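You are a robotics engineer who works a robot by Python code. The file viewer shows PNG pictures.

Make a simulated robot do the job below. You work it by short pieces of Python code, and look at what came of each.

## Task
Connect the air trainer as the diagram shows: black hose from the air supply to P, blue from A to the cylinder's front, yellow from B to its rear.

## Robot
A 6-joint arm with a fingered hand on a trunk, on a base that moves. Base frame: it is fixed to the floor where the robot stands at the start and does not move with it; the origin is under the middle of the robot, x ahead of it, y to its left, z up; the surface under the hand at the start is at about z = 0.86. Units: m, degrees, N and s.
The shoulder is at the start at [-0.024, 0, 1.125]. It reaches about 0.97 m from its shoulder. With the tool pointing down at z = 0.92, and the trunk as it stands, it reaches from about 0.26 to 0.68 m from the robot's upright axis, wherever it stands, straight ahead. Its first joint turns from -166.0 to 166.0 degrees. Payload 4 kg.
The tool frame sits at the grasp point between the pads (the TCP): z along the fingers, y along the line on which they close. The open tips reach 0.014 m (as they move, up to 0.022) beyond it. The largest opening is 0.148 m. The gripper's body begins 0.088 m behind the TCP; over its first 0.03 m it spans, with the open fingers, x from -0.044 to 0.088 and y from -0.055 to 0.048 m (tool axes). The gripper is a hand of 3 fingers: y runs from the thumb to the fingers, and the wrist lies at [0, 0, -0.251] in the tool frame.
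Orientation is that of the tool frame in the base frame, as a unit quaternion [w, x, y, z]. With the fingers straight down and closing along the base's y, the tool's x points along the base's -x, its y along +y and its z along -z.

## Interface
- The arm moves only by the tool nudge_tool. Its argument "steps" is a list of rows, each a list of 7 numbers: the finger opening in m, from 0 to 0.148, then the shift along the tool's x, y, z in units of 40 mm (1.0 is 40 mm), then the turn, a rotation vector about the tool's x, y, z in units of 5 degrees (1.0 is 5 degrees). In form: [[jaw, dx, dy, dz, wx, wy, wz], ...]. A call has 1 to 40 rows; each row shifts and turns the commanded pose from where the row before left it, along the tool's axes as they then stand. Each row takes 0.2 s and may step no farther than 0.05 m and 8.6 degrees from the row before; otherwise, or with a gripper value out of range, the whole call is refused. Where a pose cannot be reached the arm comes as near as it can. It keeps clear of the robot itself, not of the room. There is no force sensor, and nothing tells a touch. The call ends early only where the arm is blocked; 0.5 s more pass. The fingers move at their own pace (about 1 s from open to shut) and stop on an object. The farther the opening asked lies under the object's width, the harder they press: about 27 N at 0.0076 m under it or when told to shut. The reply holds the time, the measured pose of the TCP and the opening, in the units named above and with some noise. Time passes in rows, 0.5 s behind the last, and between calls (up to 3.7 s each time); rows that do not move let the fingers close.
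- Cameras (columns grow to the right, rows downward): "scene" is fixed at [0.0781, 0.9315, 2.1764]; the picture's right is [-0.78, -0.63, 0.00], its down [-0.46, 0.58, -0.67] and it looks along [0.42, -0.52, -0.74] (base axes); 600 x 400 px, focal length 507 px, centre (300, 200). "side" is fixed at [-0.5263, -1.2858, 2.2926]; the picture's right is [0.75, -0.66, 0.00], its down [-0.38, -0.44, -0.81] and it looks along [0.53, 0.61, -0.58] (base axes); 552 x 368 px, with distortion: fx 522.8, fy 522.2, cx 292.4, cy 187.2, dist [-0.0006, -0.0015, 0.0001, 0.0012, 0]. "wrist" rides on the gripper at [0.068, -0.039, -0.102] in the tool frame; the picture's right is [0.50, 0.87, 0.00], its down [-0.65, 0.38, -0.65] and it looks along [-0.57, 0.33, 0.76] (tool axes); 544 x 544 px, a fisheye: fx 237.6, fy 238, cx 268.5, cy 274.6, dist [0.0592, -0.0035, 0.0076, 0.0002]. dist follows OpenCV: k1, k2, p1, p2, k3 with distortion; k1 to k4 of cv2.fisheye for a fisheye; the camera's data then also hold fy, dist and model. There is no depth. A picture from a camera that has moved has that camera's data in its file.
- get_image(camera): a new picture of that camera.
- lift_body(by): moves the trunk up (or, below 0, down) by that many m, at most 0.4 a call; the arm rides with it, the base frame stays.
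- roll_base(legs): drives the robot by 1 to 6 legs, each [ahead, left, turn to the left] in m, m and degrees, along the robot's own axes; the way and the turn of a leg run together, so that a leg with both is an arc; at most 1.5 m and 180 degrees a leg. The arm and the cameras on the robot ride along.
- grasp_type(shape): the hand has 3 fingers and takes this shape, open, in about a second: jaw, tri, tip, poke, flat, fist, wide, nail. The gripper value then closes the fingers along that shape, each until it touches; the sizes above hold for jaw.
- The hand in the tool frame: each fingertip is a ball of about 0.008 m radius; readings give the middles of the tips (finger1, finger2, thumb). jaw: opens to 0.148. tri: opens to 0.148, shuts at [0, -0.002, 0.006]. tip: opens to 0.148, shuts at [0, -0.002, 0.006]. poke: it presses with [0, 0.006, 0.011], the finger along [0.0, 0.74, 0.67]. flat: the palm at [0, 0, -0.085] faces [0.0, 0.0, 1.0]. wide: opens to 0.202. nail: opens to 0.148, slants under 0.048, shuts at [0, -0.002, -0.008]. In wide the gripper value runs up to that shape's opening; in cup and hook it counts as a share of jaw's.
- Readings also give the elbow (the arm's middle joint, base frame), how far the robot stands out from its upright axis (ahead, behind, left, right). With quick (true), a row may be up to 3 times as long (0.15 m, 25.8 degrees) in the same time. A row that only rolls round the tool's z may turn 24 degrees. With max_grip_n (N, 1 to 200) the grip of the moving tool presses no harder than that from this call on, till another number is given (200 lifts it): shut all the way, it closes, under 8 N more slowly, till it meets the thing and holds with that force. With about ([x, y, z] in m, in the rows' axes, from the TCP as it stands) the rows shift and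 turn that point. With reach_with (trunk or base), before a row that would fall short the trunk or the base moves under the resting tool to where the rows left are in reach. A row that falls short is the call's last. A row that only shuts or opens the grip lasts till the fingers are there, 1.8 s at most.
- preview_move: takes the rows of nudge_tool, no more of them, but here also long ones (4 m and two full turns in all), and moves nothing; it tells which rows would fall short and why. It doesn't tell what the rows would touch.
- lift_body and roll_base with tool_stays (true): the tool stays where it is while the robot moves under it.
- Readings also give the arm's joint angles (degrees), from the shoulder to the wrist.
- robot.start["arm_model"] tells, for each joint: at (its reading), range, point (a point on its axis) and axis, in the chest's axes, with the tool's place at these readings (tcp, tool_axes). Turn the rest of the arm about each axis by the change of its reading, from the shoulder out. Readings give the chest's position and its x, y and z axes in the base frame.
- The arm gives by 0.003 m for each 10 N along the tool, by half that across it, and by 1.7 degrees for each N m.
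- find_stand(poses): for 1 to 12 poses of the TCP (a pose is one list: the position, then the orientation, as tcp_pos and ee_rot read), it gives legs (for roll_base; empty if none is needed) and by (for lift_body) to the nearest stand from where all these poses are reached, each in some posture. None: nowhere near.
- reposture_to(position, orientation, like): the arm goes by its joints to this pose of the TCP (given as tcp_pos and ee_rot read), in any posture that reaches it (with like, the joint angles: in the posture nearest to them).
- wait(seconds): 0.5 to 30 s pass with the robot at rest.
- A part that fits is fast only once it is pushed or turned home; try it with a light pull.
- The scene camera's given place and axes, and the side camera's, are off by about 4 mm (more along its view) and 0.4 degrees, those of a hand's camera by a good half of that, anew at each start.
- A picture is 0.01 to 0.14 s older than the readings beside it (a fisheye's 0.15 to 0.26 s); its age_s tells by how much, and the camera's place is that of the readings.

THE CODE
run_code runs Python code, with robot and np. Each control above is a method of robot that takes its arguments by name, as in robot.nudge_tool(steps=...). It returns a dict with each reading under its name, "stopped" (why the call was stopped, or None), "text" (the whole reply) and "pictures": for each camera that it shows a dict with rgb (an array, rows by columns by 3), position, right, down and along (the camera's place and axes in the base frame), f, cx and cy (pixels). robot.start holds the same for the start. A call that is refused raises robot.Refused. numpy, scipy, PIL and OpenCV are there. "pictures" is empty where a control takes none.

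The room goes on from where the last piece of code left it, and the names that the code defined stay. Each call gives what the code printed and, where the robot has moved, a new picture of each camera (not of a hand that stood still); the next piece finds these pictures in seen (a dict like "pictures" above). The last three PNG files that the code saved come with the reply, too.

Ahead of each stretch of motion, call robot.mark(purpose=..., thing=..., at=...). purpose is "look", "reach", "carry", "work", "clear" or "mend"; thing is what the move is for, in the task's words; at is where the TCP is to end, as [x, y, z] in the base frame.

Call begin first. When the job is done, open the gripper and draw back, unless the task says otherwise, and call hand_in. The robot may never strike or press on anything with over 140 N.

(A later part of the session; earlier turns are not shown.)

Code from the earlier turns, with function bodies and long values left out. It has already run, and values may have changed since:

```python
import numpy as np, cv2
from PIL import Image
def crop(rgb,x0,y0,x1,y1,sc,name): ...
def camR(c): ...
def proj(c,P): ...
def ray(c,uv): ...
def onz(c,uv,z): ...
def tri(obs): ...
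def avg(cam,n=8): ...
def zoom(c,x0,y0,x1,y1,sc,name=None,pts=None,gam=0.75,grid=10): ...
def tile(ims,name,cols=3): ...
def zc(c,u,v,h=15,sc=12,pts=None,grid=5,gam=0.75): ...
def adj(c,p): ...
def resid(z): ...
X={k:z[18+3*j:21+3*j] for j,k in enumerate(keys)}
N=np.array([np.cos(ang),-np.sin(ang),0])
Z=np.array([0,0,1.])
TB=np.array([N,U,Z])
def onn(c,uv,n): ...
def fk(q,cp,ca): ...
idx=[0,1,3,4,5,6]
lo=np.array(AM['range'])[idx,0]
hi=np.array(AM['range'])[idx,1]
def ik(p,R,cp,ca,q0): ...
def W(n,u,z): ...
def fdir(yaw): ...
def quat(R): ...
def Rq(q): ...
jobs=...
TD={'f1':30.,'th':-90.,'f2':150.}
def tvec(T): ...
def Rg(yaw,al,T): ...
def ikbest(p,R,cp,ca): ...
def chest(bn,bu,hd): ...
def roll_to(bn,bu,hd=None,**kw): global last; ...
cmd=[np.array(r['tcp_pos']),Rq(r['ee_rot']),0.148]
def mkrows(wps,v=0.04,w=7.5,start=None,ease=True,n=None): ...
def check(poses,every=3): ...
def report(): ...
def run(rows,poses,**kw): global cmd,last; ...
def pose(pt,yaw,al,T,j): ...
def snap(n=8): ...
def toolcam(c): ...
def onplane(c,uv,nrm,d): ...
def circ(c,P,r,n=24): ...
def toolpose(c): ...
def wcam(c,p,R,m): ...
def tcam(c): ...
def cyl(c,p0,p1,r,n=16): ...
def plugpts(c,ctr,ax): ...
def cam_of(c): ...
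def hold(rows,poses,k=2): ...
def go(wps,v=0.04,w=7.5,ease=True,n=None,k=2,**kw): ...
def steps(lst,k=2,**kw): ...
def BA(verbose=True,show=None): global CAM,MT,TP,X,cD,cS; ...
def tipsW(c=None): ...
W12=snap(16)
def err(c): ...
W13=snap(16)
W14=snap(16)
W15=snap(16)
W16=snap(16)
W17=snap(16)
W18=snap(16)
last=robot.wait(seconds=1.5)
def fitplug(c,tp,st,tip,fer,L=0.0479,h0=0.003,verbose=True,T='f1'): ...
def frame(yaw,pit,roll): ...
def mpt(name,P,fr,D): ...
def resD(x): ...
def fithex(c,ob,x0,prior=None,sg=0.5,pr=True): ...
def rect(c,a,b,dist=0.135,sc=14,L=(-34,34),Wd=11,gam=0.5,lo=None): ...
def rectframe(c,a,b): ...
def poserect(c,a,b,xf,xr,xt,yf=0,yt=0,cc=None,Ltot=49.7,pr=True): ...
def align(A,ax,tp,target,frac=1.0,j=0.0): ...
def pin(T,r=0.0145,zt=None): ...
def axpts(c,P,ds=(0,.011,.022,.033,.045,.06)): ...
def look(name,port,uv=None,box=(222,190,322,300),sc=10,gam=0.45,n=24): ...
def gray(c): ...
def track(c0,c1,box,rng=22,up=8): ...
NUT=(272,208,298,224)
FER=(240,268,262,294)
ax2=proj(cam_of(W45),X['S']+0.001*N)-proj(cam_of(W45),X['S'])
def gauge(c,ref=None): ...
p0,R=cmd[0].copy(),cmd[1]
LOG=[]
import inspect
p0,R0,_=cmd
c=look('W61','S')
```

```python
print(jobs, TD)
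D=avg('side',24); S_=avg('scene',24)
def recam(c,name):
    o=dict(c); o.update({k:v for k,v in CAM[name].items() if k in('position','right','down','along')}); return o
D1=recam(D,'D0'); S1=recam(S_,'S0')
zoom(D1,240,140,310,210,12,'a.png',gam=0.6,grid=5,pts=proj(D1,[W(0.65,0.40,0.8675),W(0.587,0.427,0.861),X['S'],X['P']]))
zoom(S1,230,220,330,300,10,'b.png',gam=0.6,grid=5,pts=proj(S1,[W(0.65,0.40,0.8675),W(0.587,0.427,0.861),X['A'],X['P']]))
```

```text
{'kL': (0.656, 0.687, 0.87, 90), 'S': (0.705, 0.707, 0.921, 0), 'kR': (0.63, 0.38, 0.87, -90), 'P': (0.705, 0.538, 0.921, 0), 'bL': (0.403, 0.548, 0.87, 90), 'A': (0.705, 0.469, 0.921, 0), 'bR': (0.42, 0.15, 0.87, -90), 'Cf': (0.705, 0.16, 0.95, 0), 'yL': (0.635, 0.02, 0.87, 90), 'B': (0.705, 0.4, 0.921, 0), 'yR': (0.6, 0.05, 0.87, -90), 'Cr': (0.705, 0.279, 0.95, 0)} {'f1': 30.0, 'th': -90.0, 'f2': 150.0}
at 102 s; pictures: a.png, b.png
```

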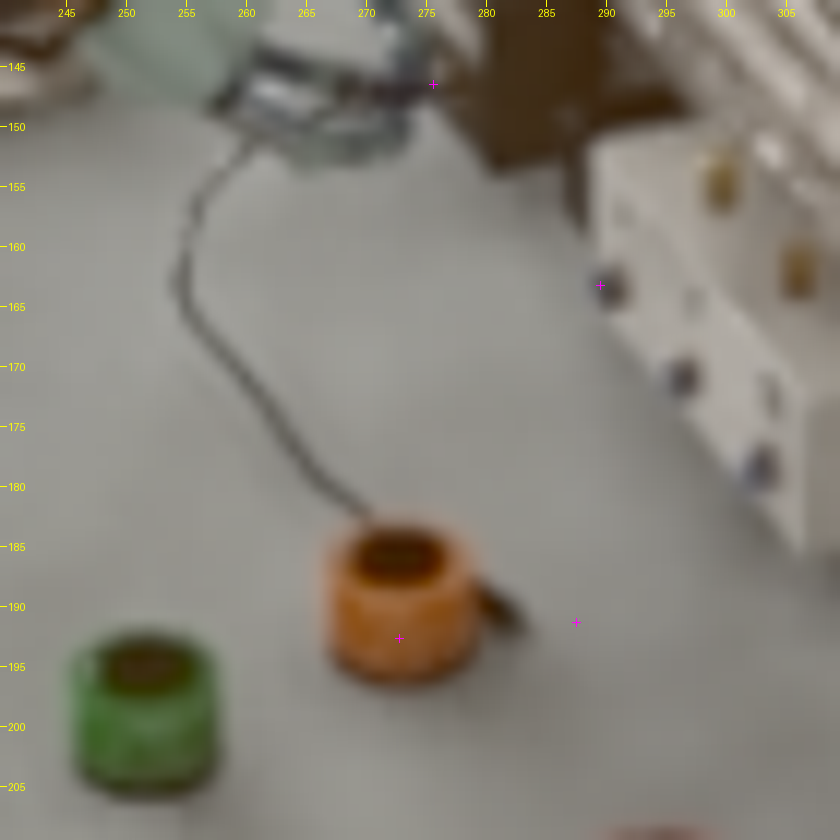

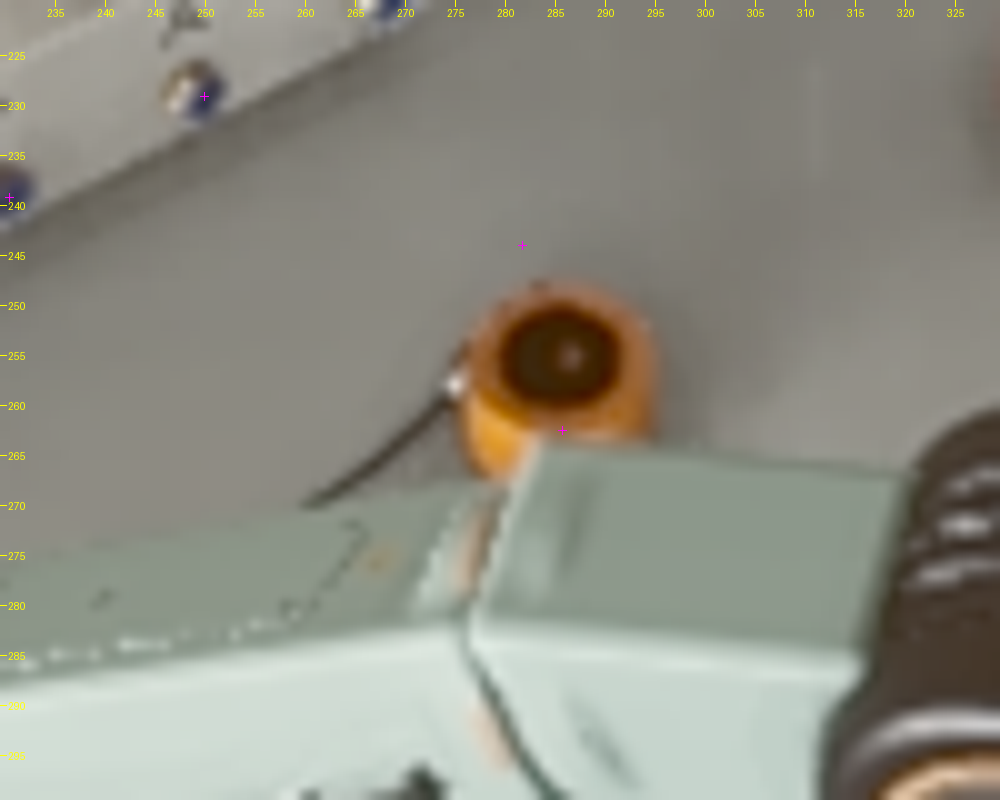

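```python
for nm,c,uvs in [('S',S1,[(275,258),(283.5,248),(270,263),(261,270)]),('D',D1,[(283,191.5),(279,188.5),(270,182.3),(265,178),(260,171),(255,165)])]:
    for uv in uvs: print(nm,uv,TB@onz(c,uv,0.8675),TB@onz(c,uv,0.8635))
print('or1 top',TB@onz(S1,(285.5,255),0.901),TB@onz(D1,(272.7,186),0.901))
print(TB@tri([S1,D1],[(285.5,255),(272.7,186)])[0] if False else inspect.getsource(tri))
a=zoom(CAM['S0'],255,235,315,280,12,gam=0.6,grid=5); b=zoom(S1,255,235,315,280,12,gam=0.6,grid=5); c_=zoom(CAM['D0'],255,170,315,215,12,gam=0.6,grid=5); d=zoom(D1,255,170,315,215,12,gam=0.6,grid=5)
im=Image.new('RGB',(1440,1080)); im.paste(a,(0,0)); im.paste(b,(720,0)); im.paste(c_,(0,540)); im.paste(d,(720,540)); im.save('a.png')
```

```text
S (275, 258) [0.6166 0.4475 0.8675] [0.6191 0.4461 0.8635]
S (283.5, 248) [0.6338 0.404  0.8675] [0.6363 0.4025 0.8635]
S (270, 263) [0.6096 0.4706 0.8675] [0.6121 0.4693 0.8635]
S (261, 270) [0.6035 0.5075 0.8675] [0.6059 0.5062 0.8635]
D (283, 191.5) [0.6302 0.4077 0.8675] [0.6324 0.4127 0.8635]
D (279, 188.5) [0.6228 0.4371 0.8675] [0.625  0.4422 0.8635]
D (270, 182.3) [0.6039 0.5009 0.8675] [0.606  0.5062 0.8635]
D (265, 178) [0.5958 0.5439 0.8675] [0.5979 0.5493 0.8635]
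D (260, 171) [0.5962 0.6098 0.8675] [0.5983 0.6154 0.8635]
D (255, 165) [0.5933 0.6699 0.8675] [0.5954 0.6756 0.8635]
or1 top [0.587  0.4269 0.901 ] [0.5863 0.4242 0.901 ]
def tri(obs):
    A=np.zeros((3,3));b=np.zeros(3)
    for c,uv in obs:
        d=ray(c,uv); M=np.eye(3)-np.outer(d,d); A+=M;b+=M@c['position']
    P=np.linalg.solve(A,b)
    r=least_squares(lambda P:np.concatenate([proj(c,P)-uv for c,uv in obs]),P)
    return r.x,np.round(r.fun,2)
at 102 s; pictures: a.png
```

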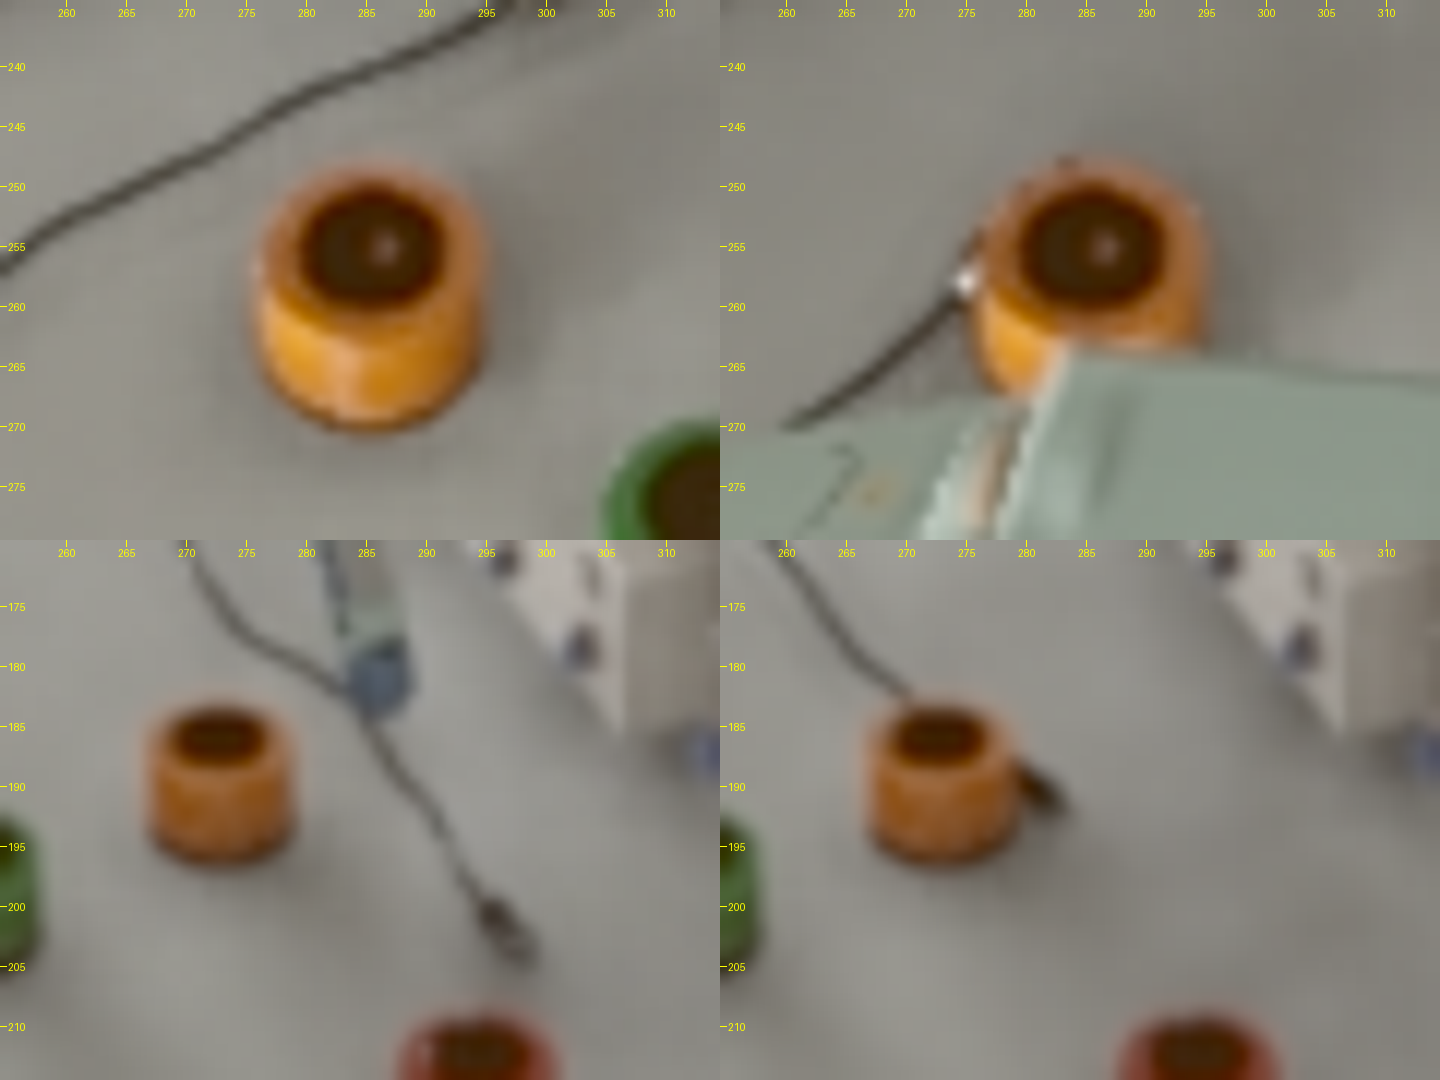

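```python
import types
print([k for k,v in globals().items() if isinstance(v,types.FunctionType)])
for k,v in list(globals().items()):
    if isinstance(v,dict) and 'st' in v and k[0]=='W':
        st=v['st']; p,R=toolpose(v); ft=np.array(st['fingertips'])
        print(k,st['t'],np.round(TB@p,4),'lean %.0f'%np.degrees(np.arccos(-R[2,2])),'g',st['grip_width'],'r',np.round(np.hypot(ft[:,0],ft[:,1])*1000,1),'z',np.round(ft[:,2]*1000,1))
```

```text
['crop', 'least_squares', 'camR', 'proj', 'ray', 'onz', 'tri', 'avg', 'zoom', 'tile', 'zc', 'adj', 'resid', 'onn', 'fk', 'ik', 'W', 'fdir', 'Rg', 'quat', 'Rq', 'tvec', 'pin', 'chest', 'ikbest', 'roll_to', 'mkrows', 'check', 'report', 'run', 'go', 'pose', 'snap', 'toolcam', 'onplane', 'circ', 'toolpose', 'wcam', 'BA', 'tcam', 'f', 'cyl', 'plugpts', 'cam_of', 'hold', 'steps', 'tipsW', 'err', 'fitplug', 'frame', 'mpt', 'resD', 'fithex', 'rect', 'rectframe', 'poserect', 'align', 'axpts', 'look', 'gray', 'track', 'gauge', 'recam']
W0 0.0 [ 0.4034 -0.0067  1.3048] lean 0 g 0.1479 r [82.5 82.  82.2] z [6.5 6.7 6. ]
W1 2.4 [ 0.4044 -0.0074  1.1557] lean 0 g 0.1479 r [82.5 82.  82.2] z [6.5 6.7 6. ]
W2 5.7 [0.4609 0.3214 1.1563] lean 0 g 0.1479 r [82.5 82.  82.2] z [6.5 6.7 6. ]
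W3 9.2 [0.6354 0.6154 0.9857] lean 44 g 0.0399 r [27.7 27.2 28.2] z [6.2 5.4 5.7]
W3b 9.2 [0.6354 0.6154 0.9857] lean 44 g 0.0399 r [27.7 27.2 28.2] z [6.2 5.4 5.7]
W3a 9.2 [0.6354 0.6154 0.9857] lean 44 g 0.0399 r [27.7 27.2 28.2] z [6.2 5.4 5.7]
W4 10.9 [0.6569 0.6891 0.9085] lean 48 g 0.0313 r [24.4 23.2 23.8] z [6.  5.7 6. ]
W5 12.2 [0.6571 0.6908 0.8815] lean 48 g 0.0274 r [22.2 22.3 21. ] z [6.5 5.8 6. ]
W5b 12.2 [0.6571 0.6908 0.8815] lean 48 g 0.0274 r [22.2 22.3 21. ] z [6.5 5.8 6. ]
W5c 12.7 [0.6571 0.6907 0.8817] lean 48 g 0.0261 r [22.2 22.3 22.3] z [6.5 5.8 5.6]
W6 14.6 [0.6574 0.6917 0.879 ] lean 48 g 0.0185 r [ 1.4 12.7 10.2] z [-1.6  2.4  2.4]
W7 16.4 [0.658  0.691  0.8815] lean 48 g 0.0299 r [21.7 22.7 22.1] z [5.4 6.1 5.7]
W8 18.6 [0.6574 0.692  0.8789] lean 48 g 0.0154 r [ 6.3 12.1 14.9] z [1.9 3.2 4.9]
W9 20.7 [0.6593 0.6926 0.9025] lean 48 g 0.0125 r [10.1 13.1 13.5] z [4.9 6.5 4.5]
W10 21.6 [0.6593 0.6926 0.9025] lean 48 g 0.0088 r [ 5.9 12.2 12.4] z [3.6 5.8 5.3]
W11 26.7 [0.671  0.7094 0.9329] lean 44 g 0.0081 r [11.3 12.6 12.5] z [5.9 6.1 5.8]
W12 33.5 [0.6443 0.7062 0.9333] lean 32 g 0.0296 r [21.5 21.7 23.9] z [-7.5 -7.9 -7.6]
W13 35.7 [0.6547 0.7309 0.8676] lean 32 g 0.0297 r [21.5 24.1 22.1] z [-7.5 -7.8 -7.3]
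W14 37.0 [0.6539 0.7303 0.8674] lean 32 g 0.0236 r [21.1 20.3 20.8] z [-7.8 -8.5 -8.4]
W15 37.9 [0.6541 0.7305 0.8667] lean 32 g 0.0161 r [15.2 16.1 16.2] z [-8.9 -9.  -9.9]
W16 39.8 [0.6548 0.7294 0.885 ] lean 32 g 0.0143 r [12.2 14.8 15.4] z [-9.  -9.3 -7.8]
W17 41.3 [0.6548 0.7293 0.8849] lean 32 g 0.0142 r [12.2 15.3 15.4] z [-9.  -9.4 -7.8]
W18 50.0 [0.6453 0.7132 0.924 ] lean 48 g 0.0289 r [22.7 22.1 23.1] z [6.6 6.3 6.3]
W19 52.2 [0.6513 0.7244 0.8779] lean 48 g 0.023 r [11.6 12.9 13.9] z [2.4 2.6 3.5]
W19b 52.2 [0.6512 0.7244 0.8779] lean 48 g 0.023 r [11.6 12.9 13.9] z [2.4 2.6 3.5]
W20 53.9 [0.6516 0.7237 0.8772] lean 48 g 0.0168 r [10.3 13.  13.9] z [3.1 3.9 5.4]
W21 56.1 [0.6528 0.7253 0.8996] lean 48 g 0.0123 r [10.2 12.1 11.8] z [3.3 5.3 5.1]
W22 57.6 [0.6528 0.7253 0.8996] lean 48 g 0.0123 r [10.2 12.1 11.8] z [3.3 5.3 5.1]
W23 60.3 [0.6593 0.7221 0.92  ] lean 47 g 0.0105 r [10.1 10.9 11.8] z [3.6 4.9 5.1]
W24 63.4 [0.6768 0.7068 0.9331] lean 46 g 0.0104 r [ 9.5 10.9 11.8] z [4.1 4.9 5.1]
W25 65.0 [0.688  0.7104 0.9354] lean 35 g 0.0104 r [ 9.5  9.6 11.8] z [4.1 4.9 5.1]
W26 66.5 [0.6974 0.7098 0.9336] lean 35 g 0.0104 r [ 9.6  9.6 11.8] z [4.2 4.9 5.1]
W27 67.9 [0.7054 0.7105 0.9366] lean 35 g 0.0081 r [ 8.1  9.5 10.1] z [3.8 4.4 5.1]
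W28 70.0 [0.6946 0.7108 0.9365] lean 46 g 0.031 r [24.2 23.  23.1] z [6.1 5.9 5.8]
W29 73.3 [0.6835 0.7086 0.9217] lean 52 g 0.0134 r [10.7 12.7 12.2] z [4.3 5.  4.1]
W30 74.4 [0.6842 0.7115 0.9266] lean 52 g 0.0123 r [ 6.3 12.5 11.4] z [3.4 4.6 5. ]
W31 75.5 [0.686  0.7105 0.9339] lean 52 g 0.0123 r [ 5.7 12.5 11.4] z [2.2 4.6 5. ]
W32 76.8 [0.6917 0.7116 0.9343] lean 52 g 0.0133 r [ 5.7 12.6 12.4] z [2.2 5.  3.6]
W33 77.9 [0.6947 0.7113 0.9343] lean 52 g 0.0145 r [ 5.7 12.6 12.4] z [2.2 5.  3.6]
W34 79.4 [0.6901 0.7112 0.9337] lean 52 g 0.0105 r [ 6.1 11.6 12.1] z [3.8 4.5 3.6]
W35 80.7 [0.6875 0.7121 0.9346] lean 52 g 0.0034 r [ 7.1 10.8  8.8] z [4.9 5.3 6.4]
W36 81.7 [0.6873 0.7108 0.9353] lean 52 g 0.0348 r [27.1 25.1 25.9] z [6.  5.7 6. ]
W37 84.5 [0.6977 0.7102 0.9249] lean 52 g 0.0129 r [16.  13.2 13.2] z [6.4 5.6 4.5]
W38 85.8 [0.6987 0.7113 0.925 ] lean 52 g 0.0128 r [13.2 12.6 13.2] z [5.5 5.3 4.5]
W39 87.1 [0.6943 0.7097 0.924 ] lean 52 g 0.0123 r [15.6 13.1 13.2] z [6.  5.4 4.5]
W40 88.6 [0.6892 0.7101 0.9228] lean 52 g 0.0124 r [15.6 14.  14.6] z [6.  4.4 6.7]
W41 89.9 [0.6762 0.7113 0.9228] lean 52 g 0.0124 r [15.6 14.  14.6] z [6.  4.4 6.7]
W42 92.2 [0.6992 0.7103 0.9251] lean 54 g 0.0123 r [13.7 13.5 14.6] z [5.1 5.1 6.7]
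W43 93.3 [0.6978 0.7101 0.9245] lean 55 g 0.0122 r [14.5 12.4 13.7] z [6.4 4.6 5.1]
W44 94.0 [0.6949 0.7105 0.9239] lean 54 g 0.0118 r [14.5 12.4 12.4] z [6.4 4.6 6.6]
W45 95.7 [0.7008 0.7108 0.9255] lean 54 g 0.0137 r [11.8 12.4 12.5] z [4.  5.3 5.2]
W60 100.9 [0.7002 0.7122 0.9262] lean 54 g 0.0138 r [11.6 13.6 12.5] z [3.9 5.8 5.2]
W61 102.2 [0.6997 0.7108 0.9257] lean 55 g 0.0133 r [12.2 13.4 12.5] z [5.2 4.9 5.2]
at 102 s; pictures: none, as the robot has not moved
```

```python
im=Image.new('RGB',(1500,1500))
for i,c in enumerate([W12,W16,W18,W61]):
    im.paste(zoom(c,130,160,430,460,2.5,gam=0.6,grid=20),(750*(i%2),750*(i//2)))
im.save('a.png')
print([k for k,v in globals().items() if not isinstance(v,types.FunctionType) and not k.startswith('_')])
```

```text
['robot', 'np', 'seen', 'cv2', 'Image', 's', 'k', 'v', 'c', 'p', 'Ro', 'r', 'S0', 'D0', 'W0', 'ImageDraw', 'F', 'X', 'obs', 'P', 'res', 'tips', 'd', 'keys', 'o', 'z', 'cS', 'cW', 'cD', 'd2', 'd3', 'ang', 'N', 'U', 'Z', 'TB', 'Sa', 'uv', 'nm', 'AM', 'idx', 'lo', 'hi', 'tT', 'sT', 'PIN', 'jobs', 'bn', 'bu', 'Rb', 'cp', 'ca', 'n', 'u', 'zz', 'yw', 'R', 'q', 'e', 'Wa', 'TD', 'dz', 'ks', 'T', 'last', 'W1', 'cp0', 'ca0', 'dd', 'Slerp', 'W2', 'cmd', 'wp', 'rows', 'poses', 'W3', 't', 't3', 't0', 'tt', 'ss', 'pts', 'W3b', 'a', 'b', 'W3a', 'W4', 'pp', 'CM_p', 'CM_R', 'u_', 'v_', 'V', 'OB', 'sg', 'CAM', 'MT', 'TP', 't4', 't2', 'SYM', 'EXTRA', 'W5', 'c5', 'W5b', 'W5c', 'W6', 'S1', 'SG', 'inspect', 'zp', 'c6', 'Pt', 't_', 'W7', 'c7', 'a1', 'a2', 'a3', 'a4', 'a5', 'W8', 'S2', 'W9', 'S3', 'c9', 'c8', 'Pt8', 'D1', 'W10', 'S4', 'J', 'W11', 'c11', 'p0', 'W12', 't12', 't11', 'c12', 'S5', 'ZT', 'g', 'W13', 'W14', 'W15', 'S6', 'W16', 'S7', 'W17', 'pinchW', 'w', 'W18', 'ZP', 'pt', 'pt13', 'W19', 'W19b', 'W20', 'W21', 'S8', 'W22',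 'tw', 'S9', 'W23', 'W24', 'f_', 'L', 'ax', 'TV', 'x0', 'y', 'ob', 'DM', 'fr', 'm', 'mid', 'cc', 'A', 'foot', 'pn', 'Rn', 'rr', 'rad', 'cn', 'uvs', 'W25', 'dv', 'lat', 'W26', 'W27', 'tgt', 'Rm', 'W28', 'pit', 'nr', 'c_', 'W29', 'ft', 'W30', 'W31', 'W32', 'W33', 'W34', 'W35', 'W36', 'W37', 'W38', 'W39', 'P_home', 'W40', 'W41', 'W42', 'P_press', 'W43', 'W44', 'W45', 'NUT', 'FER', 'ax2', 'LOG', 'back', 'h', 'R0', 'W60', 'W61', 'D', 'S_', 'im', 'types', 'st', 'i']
at 102 s; pictures: a.png
```

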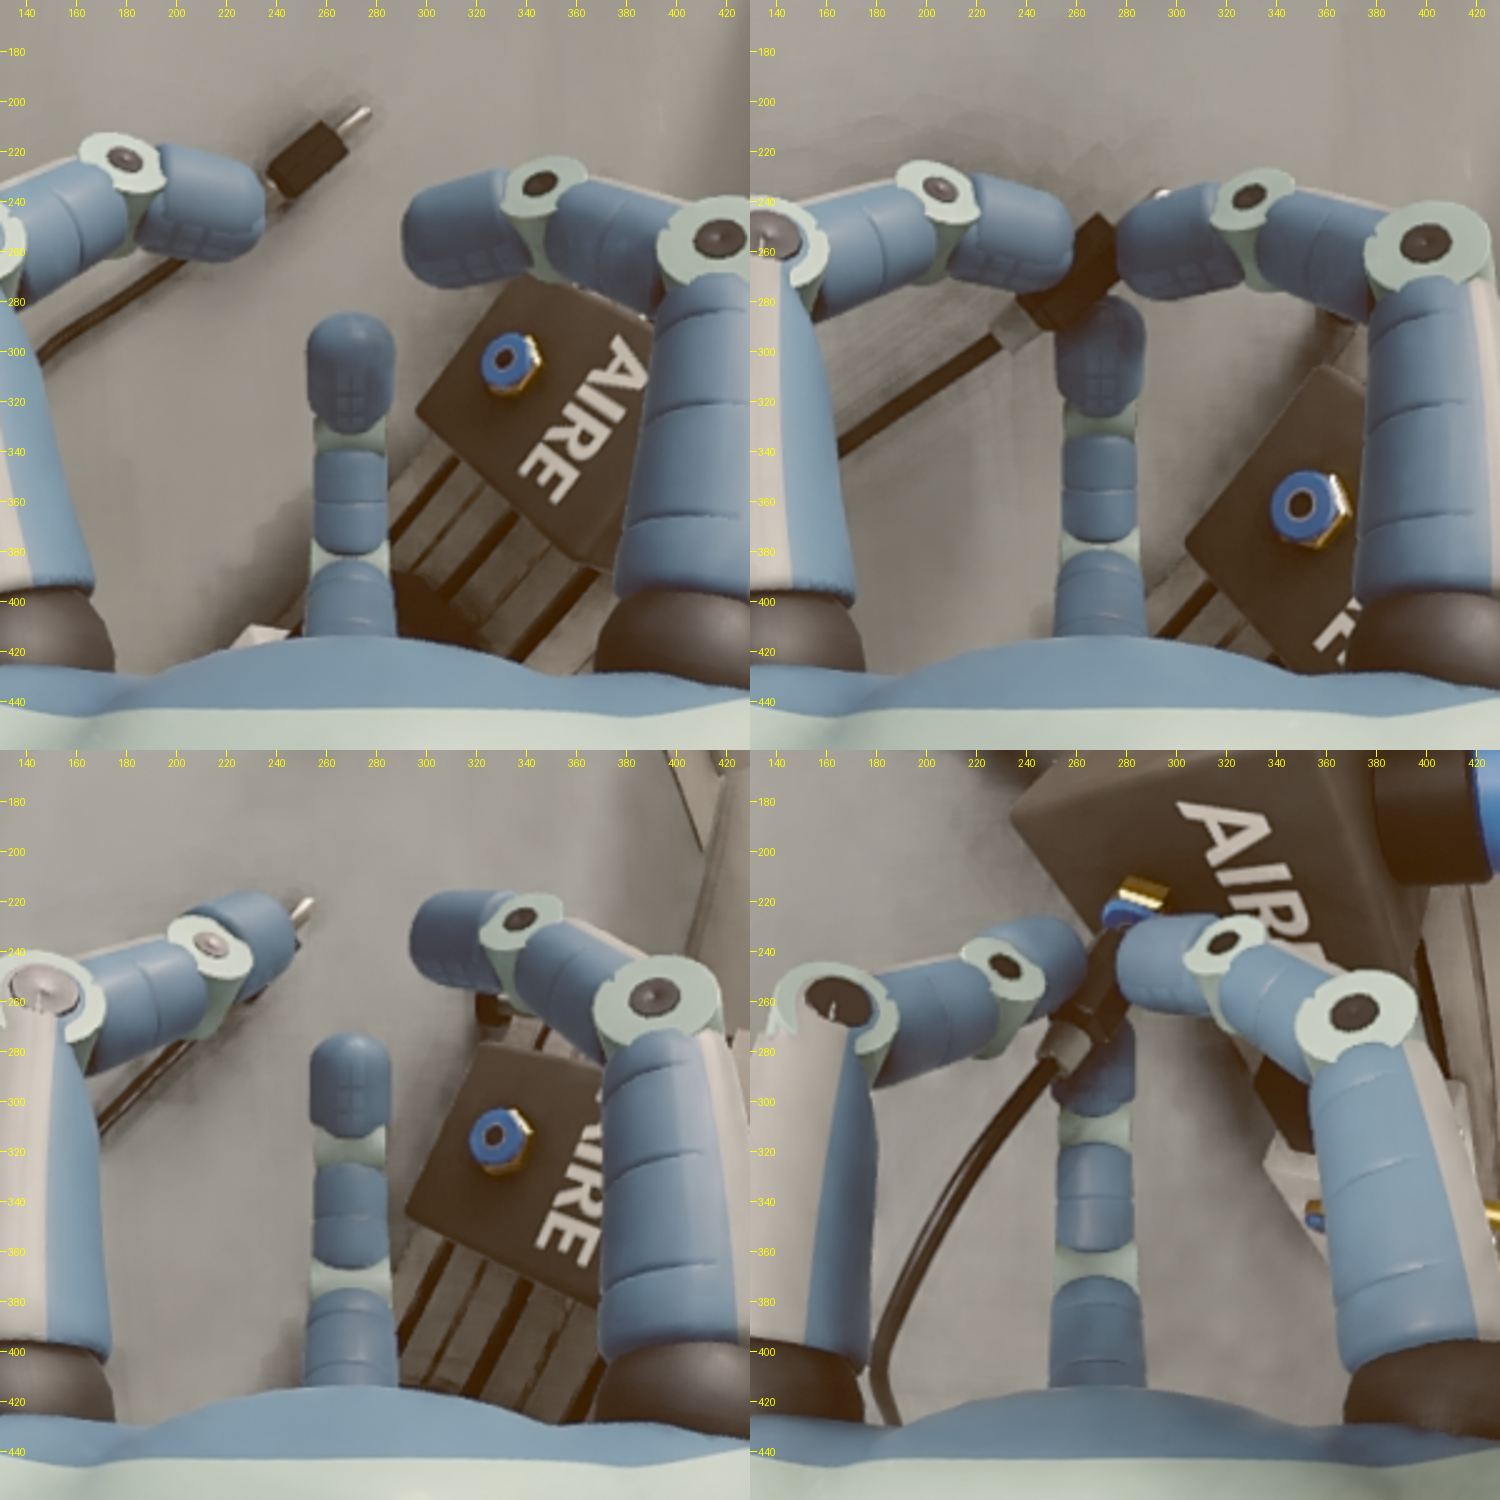

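```python
def joint(c,T,uv,off):
    tc=tcam(c); t,s=tvec(T); sg=1 if s@tc['position']>0 else -1
    d=ray(tc,uv); k=(sg*off-s@tc['position'])/(s@d); P=tc['position']+k*d; return np.round([P@t*1000,P[2]*1000],1)
for nm,c,T,dip,pip in [('W16',W16,'th',(205,235),(137,256)),('W16',W16,'f1',(329,238),(400,257)),('W12',W12,'th',(179,223),None),('W12',W12,'f1',(345,233),(417,254)),
                       ('W18',W18,'th',(214,237),(147,255)),('W18',W18,'f1',(338,227),(391,258)),('W61',W61,'th',(232,246),(165,261)),('W61',W61,'f1',(318,236),(371,264))]:
    ft=np.array(c['st']['fingertips'])[{'f1':0,'th':2}[T]]
    print(nm,T,'tip',np.round([np.hypot(*ft[:2])*1000,ft[2]*1000],1),'DIP',joint(c,T,dip,0.008),'PIP',None if pip is None else joint(c,T,pip,0.0095))
im=Image.new('RGB',(1500,1500))
for i,c in enumerate([W13,W15,W16,W17]):
    im.paste(zoom(c,200,200,350,350,5,gam=0.45,grid=10),(750*(i%2),750*(i//2)))
im.save('a.png')
for c in [W13,W14,W15,W16]:
    p,R=toolpose(c); print(np.round([TB@(p+R@np.array(f)) for f in c['st']['fingertips']],4).tolist())
```

```text
W16 th tip [15.4 -7.8] DIP [ 37.5 -13.7] PIP [ 56.3 -43.3]
W16 f1 tip [12.2 -9. ] DIP [ 34.5 -13.4] PIP [ 55.2 -42.5]
W12 th tip [23.9 -7.6] DIP [ 50.  -13.5] PIP None
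W12 f1 tip [21.5 -7.5] DIP [ 41.8 -14.8] PIP [ 60.7 -44.4]
W18 th tip [23.1  6.3] DIP [ 33.4 -12.2] PIP [ 53.5 -40.9]
W18 f1 tip [22.7  6.6] DIP [40.1 -8.3] PIP [ 52.4 -41.3]
W61 th tip [12.5  5.2] DIP [ 24.4 -12.8] PIP [ 47.1 -40.1]
W61 f1 tip [12.2  5.2] DIP [30.  -8.3] PIP [ 45.3 -40.2]
[[0.6584, 0.7448, 0.8853], [0.6715, 0.712, 0.868], [0.6327, 0.7233, 0.8682]]
[[0.6566, 0.7438, 0.8852], [0.6678, 0.7133, 0.8694], [0.6331, 0.7221, 0.8693]]
[[0.6555, 0.7385, 0.8823], [0.6657, 0.7168, 0.8708], [0.6376, 0.7219, 0.8706]]
[[0.656, 0.7349, 0.8991], [0.6642, 0.7151, 0.8888], [0.6393, 0.7223, 0.8876]]
at 102 s; pictures: a.png
```

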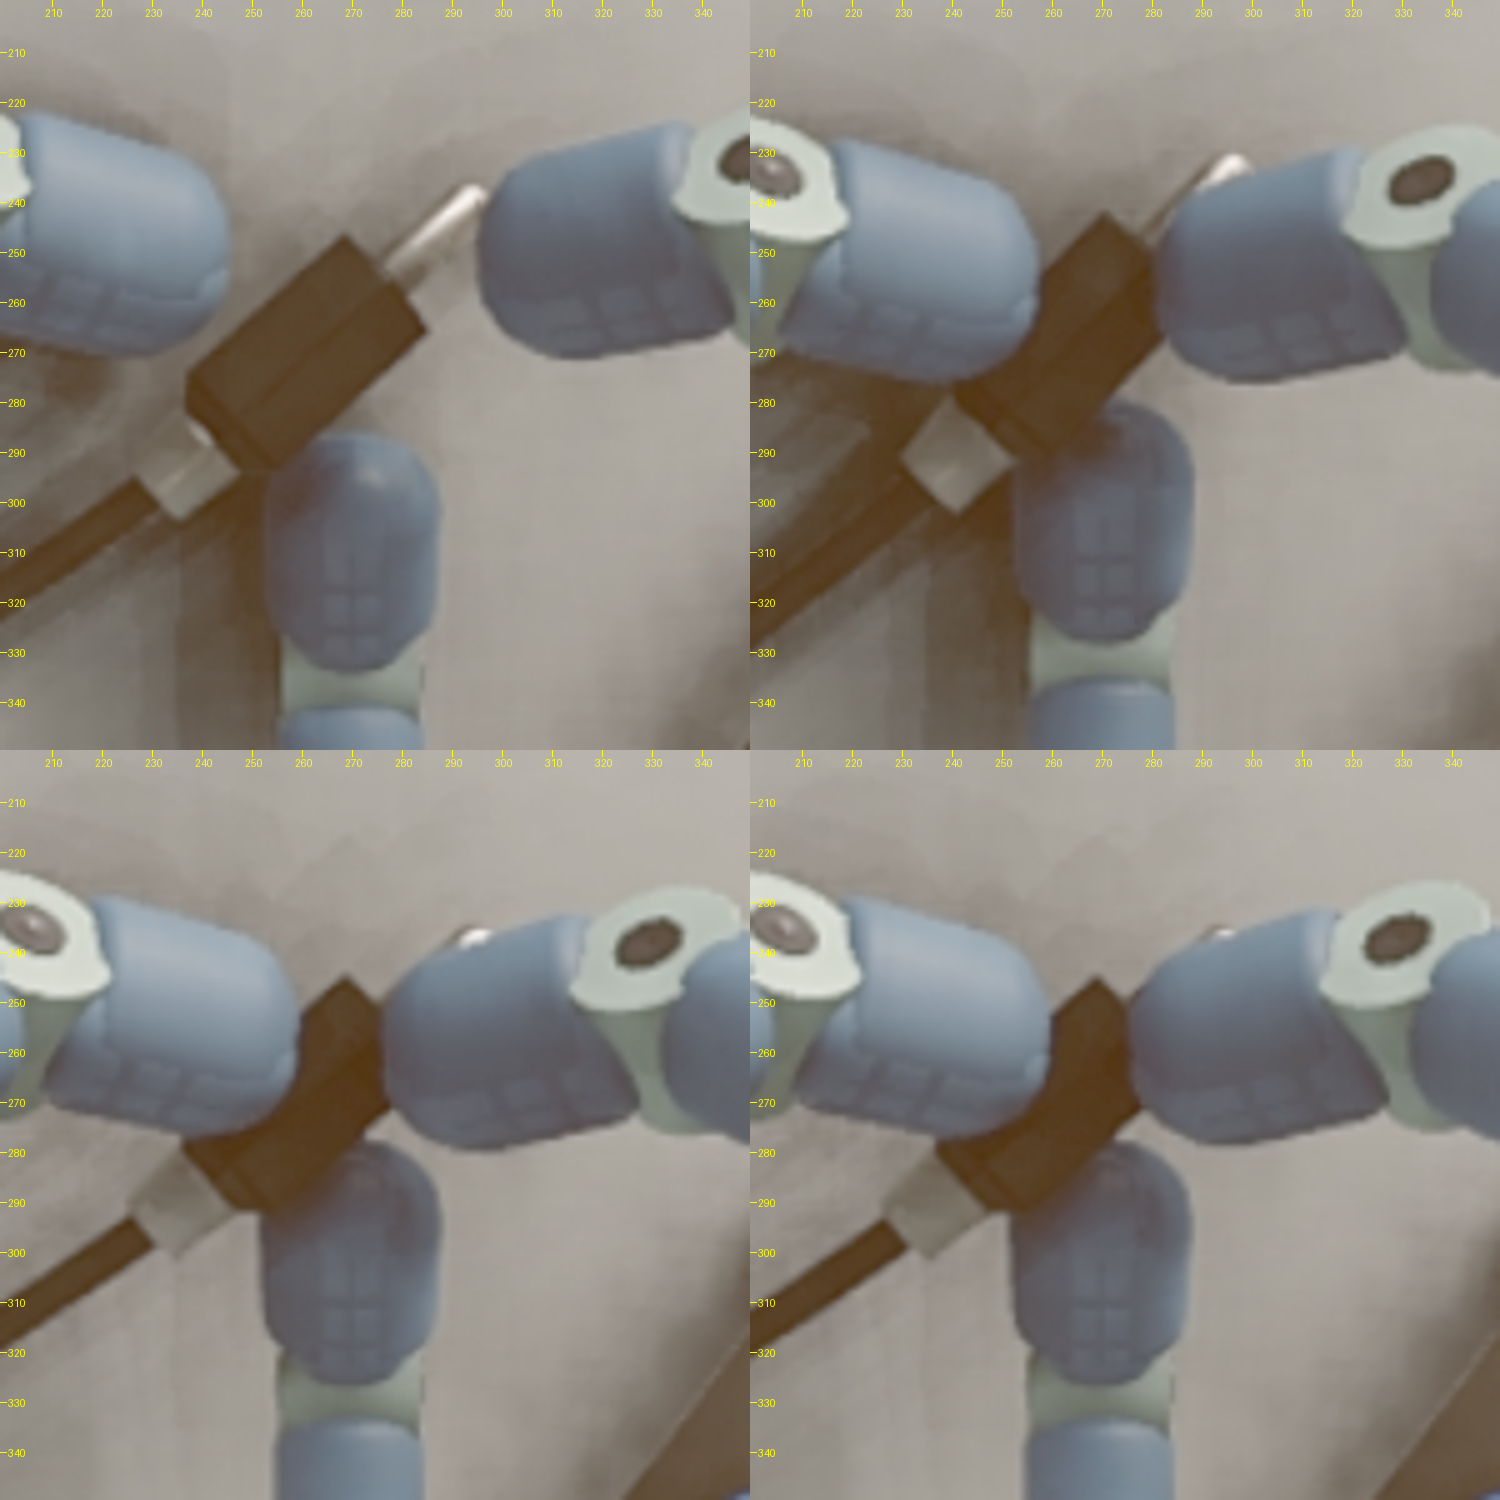

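```python
D1=recam(D,'D0'); S1=recam(S_,'S0'); cw=cam_of(W61)
from scipy.interpolate import splprep,splev
def curve(pts,n=400):
    pts=np.array(pts,float); tck,_=splprep(pts.T,s=0,k=min(3,len(pts)-1)); return np.array(splev(np.linspace(0,1,n),tck)).T
cs=curve([(266,147.5),(261,151),(256.5,156),(254.8,162),(255.3,165.5),(260,171),(265,178),(270,182.3)])
for uv in [(247,287),(230,303),(214,324),(200,347),(188,375),(182,400),(184,415),(190,429)]:
    d=ray(cw,uv); ts=np.linspace(0.1,0.25,600); P=cw['position']+ts[:,None]*d; pp=proj(D1,P)
    dd=np.linalg.norm(pp[:,None]-cs[None],axis=2).min(1); i=dd.argmin(); print(uv,np.round(TB@P[i],4),round(dd[i],2), 'bench',np.round(TB@onz(cw,uv,0.8635),4))
print(TB@cmd[0], last['robot x, y, heading'], last['chest position'])
print(lo,hi)
```

```text
(247, 287) [0.6796 0.7155 0.9268] 1.52 bench [0.7064 0.6686 0.8635]
(230, 303) [0.6691 0.7156 0.9224] 0.02 bench [0.6861 0.6742 0.8635]
(214, 324) [0.6567 0.7138 0.9182] 0.04 bench [0.6649 0.676  0.8635]
(200, 347) [0.6436 0.7104 0.9139] 0.01 bench [0.6443 0.6754 0.8635]
(188, 375) [0.6168 0.646  0.8293] 0.02 bench [0.6215 0.6708 0.8635]
(182, 400) [0.6121 0.6933 0.9024] 0.02 bench [0.6019 0.6631 0.8635]
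(184, 415) [0.6028 0.6831 0.8986] 0.02 bench [0.5911 0.6537 0.8635]
(190, 429) [0.5933 0.6683 0.8936] 0.01 bench [0.5813 0.6405 0.8635]
[0.698  0.7099 0.9256] [0.1479, 0.3014, -0.2] [0.0834, 0.3031, 0.9826]
[-164.  -84.    2. -164. -115. -172.] [164. 118. 147. 164. 115. 172.]
at 102 s; pictures: none, as the robot has not moved
```

```python
def poseN(pt,yaw,al,T,j,r=0.015):
    R=Rg(yaw,al,T); return (np.array(pt)-R@pin(T,r,-0.008),R,j)
for T in ('th','f1'):
    print(T)
    wp=[(cmd[0]-0.03*N+0.012*Z,cmd[1],0.03),poseN(W(0.61,0.66,0.985),-30,42,T,0.06),poseN(W(0.59,0.60,0.985),-90,35,T,0.06),poseN(W(0.59,0.58,0.872),-90,35,T,0.03),poseN(W(0.58,0.66,0.88),-90,35,T,0.0),poseN(W(0.6,0.52,0.87),-70,35,T,0.0),poseN(W(0.65,0.54,0.92),0,38,T,0.0),poseN(W(0.70,0.541,0.92),0,42,T,0.0),poseN(W(0.70,0.541,0.92),0,54,T,0.0)]
    q=np.array(last['joint angles']); st=cmd
    for w_ in wp:
        rows,poses=mkrows([w_],start=st,ease=False); mx=0;m6=999
        for p,R,j in poses:
            q2,e=ik(p,R,last['chest position'],last['chest axes'],q); mx=max(mx,np.abs(q2-q).max()); q=q2; m6=min(m6,abs(q[5]))
        print(len(rows),np.round(q),round(e,1),'maxstep',round(mx),'min j6',round(m6)); st=w_
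```

```text
th
1 [-27.  31.   0.  79. -76.  40. 158.] 0.0 maxstep 7 min j6 40
19 [-14.  55.   0.   2. -17.  96. 172.] 243.2 maxstep 47 min j6 42
9 [-22.  61.   0.   2. -70. 115. 172.] 391.5 maxstep 10 min j6 99
3 [-15.  67.   0.   2. -52. 115. 172.] 410.5 maxstep 6 min j6 115
3 [-25.  69.   0.   2. -64. 115. 172.] 425.1 maxstep 4 min j6 115
4 [ -4.  64.   0.   2. -28. 113. 172.] 345.8 maxstep 10 min j6 113
10 [ -0.  60.   0.   2.   1.  93. 172.] 145.3 maxstep 8 min j6 93
2 [  1.  62.   0.   2.   3.  84. 172.] 128.2 maxstep 5 min j6 84
2 [  1.  62.   0.   2.   3.  79. 172.] 153.4 maxstep 3 min j6 79
f1
1 [-27.  31.   0.  79. -76.  40. 158.] 0.0 maxstep 7 min j6 40
5 [-29.  30.   0.  67. -50.  68. 152.] 0.0 maxstep 7 min j6 46
9 [-21.  54.   0.  16. -36. 115. 172.] 17.8 maxstep 14 min j6 74
3 [-19.  68.   0.   6. -35. 115. 172.] 26.1 maxstep 5 min j6 115
3 [-25.  69.   0.   2. -36. 115. 172.] 32.0 maxstep 2 min j6 115
4 [-15.  70.   0.   2. -38. 114. 155.] 59.3 maxstep 7 min j6 114
10 [ -9.  61.   0.   2. -18.  95.  85.] 108.8 maxstep 9 min j6 95
2 [ -8.  62.   0.   2. -19.  86.  85.] 90.8 maxstep 5 min j6 86
2 [-11.  64.   0.   2. -28.  81.  92.] 119.3 maxstep 5 min j6 81
at 102 s; pictures: none, as the robot has not moved
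```

```python
print({k:last[k] for k in last if k not in('pictures','text')})
def margin(q):
    x=q[idx]; return min((x-lo).min(),(hi-x).min())
def trace(wps,cp,ca,q=None,w=12,v=0.06):
    if q is None: q,e=ikbest(wps[0][0],wps[0][1],cp,ca)
    else: q,e=ik(wps[0][0],wps[0][1],cp,ca,q)
    if e>1: return None
    Q=[q]
    for a,b in zip(wps[:-1],wps[1:]):
        rows,poses=mkrows([b],start=a,ease=False,w=w,v=v)
        for p,R,j in poses:
            q,e=ik(p,R,cp,ca,q)
            if e>1: return None
            Q.append(q)
    return np.array(Q)
def seq(pick,yaw,port,T,extra=[]):
    P=TB@X[port]
    return extra+[poseN(W(pick[0],pick[1],0.97),yaw,35,T,0),poseN(W(*pick,0.87),yaw,35,T,0),poseN(W(pick[0],pick[1],0.94),yaw,35,T,0),poseN(W(P[0]-0.07,P[1],P[2]+0.01),0,38,T,0),poseN(W(P[0]-0.025,P[1],P[2]),0,38,T,0),poseN(W(P[0]-0.025,P[1],P[2]),0,54,T,0)]
import time; t0_=time.time()
for T in('th','f1'):
  for bn in (0.06,):
    for bu in (0.33,0.4,0.47,0.54,0.62,0.7,0.8):
        cp,ca=chest(bn,bu,0)
        Q=trace(seq((0.595,0.52),-80,'P',T,[poseN(W(0.585,0.66,0.88),-90,35,T,0)]),cp,ca)
        print(T,bn,bu,None if Q is None else (np.round(Q[0]).tolist(),np.round(Q[-1]).tolist(),'marg',round(min(margin(q) for q in Q)),'j6min',round(Q[:,5].min())))
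print(time.time()-t0_)
```

```text
{'stopped': None, 't': 102.2, 'tcp_pos': [0.8721, 0.4841, 0.9257], 'ee_rot': [0.189, 0.884, 0.087, 0.42], 'grip_width': 0.0133, 'shape': 'jaw', 'fingertips': [[0.0098, 0.0073, 0.0052], [-0.0124, 0.0052, 0.0049], [-0.0002, -0.0125, 0.0052]], 'joint angles': [-25.2, 35.7, 0.0, 72.9, -74.6, 39.0, 154.6], 'elbow': [0.3907, 0.4081, 1.2044], "joints allow a turn about the tool's z of": [20.0, -320.0], 'trunk travel left (down, up)': [-0.126, 0.191], 'robot x, y, heading': [0.1479, 0.3014, -0.2], 'stands out': [0.747, 0.317, 0.353, 0.26], 'chest position': [0.0834, 0.3031, 0.9826], 'chest axes': [[0.9787, -0.0047, -0.2052], [0.0047, 1.0, -0.0001], [0.2052, -0.0008, 0.9787]]}
th 0.06 0.33 None
th 0.06 0.4 ([-21.0, 50.0, 0.0, 42.0, -32.0, 99.0, -51.0], [-2.0, 19.0, 0.0, 102.0, -111.0, 16.0, -57.0], 'marg', 16, 'j6min', 14)
th 0.06 0.47 ([-16.0, 40.0, 0.0, 60.0, -32.0, 89.0, -51.0], [7.0, 17.0, 0.0, 106.0, -139.0, 11.0, -33.0], 'marg', 12, 'j6min', 8)
th 0.06 0.54 None
th 0.06 0.62 None
th 0.06 0.7 None
th 0.06 0.8 None
f1 0.06 0.33 None
f1 0.06 0.4 None
f1 0.06 0.47 None
f1 0.06 0.54 None
f1 0.06 0.62 None
f1 0.06 0.7 None
f1 0.06 0.8 ([17.0, 25.0, 0.0, 89.0, -37.0, 60.0, 170.0], [46.0, 27.0, 0.0, 94.0, 96.0, 28.0, -47.0], 'marg', 2, 'j6min', 21)
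4.592625141143799
at 102 s; pictures: none, as the robot has not moved
```

```python
def show(T,bn,bu,wps,hd=0,dz=0):
    cp,ca=chest(bn,bu,hd); Q=trace(wps,cp+dz*Z,ca)
    print(' ',T,bn,bu,hd,None if Q is None else (np.round(Q[0]).astype(int).tolist(),np.round(Q[-1]).astype(int).tolist(),'marg',round(min(margin(q) for q in Q)),'j6min',round(Q[:,5].min())))
print('kR')
for yw in (-50,-65,-80):
  for u in (0.62,0.66):
    print(yw,u); show('th',0.06,0.33,seq((0.595,0.52),-80,'P','th',[poseN(W(0.585,u,0.96),yw,35,'th',0),poseN(W(0.585,u,0.88),yw,35,'th',0)]))
print('bL')
for bn in (0.0,0.06):
  for bu in (0.1,0.2,0.27,0.33,0.42): show('f1',bn,bu,seq((0.403,0.548),90,'A','f1'))
print('bR')
for bn in (0.0,0.06):
  for bu in (-0.1,0.0,0.1,0.2,0.33): show('th',bn,bu,seq((0.43,0.12),-80,'Cf','th'))
print('yL')
for bn in (0.0,0.06):
  for bu in (-0.1,0.0,0.1,0.2): show('f1',bn,bu,seq((0.636,0.02),90,'B','f1'))
print('yR')
for bn in (0.0,0.06):
  for bu in (-0.1,0.0,0.1,0.2): show('th',bn,bu,seq((0.6,0.08),-80,'Cr','th'))
```

```text
kR
-50 0.62
  th 0.06 0.33 0 ([-26, 32, 0, 64, -41, 79, -77], [-9, 23, 0, 96, -96, 22, -70], 'marg', 22, 'j6min', 22)
-50 0.66
  th 0.06 0.33 0 ([-29, 38, 0, 54, -41, 84, -78], [-9, 23, 0, 96, -96, 22, -70], 'marg', 22, 'j6min', 22)
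-65 0.62
  th 0.06 0.33 0 ([-26, 39, 0, 51, -38, 91, -70], [-9, 23, 0, 96, -96, 22, -70], 'marg', 22, 'j6min', 22)
-65 0.66
  th 0.06 0.33 0 ([-28, 47, 0, 35, -39, 99, -72], [-9, 23, 0, 96, -96, 22, -70], 'marg', 16, 'j6min', 22)
-80 0.62
  th 0.06 0.33 0 ([-24, 49, 0, 31, -36, 106, -64], [-9, 23, 0, 96, -96, 22, -70], 'marg', 9, 'j6min', 22)
-80 0.66
  th 0.06 0.33 0 None
bL
  f1 0.0 0.1 0 ([-23, 18, 0, 85, 31, 47, -10], [-20, 43, 0, 57, -62, 36, 137], 'marg', 27, 'j6min', 26)
  f1 0.0 0.2 0 ([-13, 10, 0, 98, 38, 49, -24], [-12, 34, 0, 75, -73, 25, 146], 'marg', 26, 'j6min', 21)
  f1 0.0 0.27 0 ([-4, 6, 0, 104, 41, 53, -34], [-6, 29, 0, 84, -81, 18, 152], 'marg', 20, 'j6min', 18)
  f1 0.0 0.33 0 ([4, 3, 0, 107, 43, 57, -41], [1, 27, 0, 89, -90, 13, 159], 'marg', 13, 'j6min', 13)
  f1 0.0 0.42 0 None
  f1 0.06 0.1 0 ([-27, 12, 0, 96, 31, 41, -8], [-23, 35, 0, 74, -74, 36, 152], 'marg', 20, 'j6min', 21)
  f1 0.06 0.2 0 ([-17, 3, 0, 109, 39, 44, -23], [-15, 26, 0, 90, -87, 27, 163], 'marg', 9, 'j6min', 16)
  f1 0.06 0.27 0 ([-7, -2, 0, 115, 42, 49, -33], [-8, 22, 0, 97, -98, 21, 172], 'marg', 0, 'j6min', 15)
  f1 0.06 0.33 0 None
  f1 0.06 0.42 0 ([17, -6, 0, 120, 44, 63, -55], [9, 17, 0, 106, 28, -10, 38], 'marg', 20, 'j6min', -10)
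bR
  th 0.0 -0.1 0 ([-25, 22, 0, 79, -34, 89, -51], [-11, 31, 0, 76, -67, 25, -100], 'marg', 26, 'j6min', 25)
  th 0.0 0.0 0 ([-16, 13, 0, 93, -36, 80, -55], [-1, 25, 0, 86, -73, 15, -97], 'marg', 20, 'j6min', 15)
  th 0.0 0.1 0 ([-5, 7, 0, 103, -38, 71, -63], [9, 22, 0, 92, -77, 5, -97], 'marg', 3, 'j6min', 5)
  th 0.0 0.2 0 None
  th 0.0 0.33 0 None
  th 0.06 -0.1 0 ([-30, 16, 0, 90, -33, 88, -44], [-14, 23, 0, 90, -81, 26, -84], 'marg', 27, 'j6min', 26)
  th 0.06 0.0 0 ([-21, 6, 0, 104, -36, 79, -49], [-4, 17, 0, 100, -94, 17, -74], 'marg', 29, 'j6min', 17)
  th 0.06 0.1 0 ([-8, -1, 0, 114, -38, 70, -58], [8, 14, 0, 105, -129, 7, -45], 'marg', 6, 'j6min', 7)
  th 0.06 0.2 0 None
  th 0.06 0.33 0 None
yL
  f1 0.0 -0.1 0 None
  f1 0.0 0.0 0 None
  f1 0.0 0.1 0 None
  f1 0.0 0.2 0 None
  f1 0.06 -0.1 0 None
  f1 0.06 0.0 0 ([28, 31, 0, 65, 40, 84, -49], [-26, 38, 0, 68, -71, 38, 149], 'marg', 23, 'j6min', 23)
  f1 0.06 0.1 0 ([37, 36, 0, 56, 40, 92, -55], [-18, 29, 0, 86, -83, 29, 160], 'marg', 12, 'j6min', 19)
  f1 0.06 0.2 0 ([46, 47, 0, 37, 40, 104, -56], [-8, 22, 0, 97, -98, 21, 172], 'marg', 0, 'j6min', 17)
yR
  th 0.0 -0.1 0 None
  th 0.0 0.0 0 ([-4, 36, 0, 52, -35, 87, -75], [-13, 32, 0, 73, -65, 27, -101], 'marg', 28, 'j6min', 27)
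  th 0.0 0.1 0 ([5, 30, 0, 63, -35, 78, -80], [-4, 26, 0, 84, -72, 17, -98], 'marg', 23, 'j6min', 17)
  th 0.0 0.2 0 ([15, 28, 0, 67, -34, 71, -88], [7, 22, 0, 91, -77, 7, -97], 'marg', 7, 'j6min', 7)
  th 0.06 -0.1 0 ([-15, 34, 0, 57, -35, 92, -65], [-24, 34, 0, 71, -69, 38, -94], 'marg', 23, 'j6min', 38)
  th 0.06 0.0 0 ([-6, 25, 0, 72, -36, 81, -68], [-16, 25, 0, 87, -78, 28, -86], 'marg', 34, 'j6min', 28)
  th 0.06 0.1 0 ([4, 20, 0, 81, -36, 73, -75], [-6, 18, 0, 98, -91, 19, -77], 'marg', 32, 'j6min', 19)
  th 0.06 0.2 0 ([15, 19, 0, 84, -35, 65, -83], [6, 15, 0, 104, -117, 9, -56], 'marg', 12, 'j6min', 9)
at 102 s; pictures: none, as the robot has not moved
```

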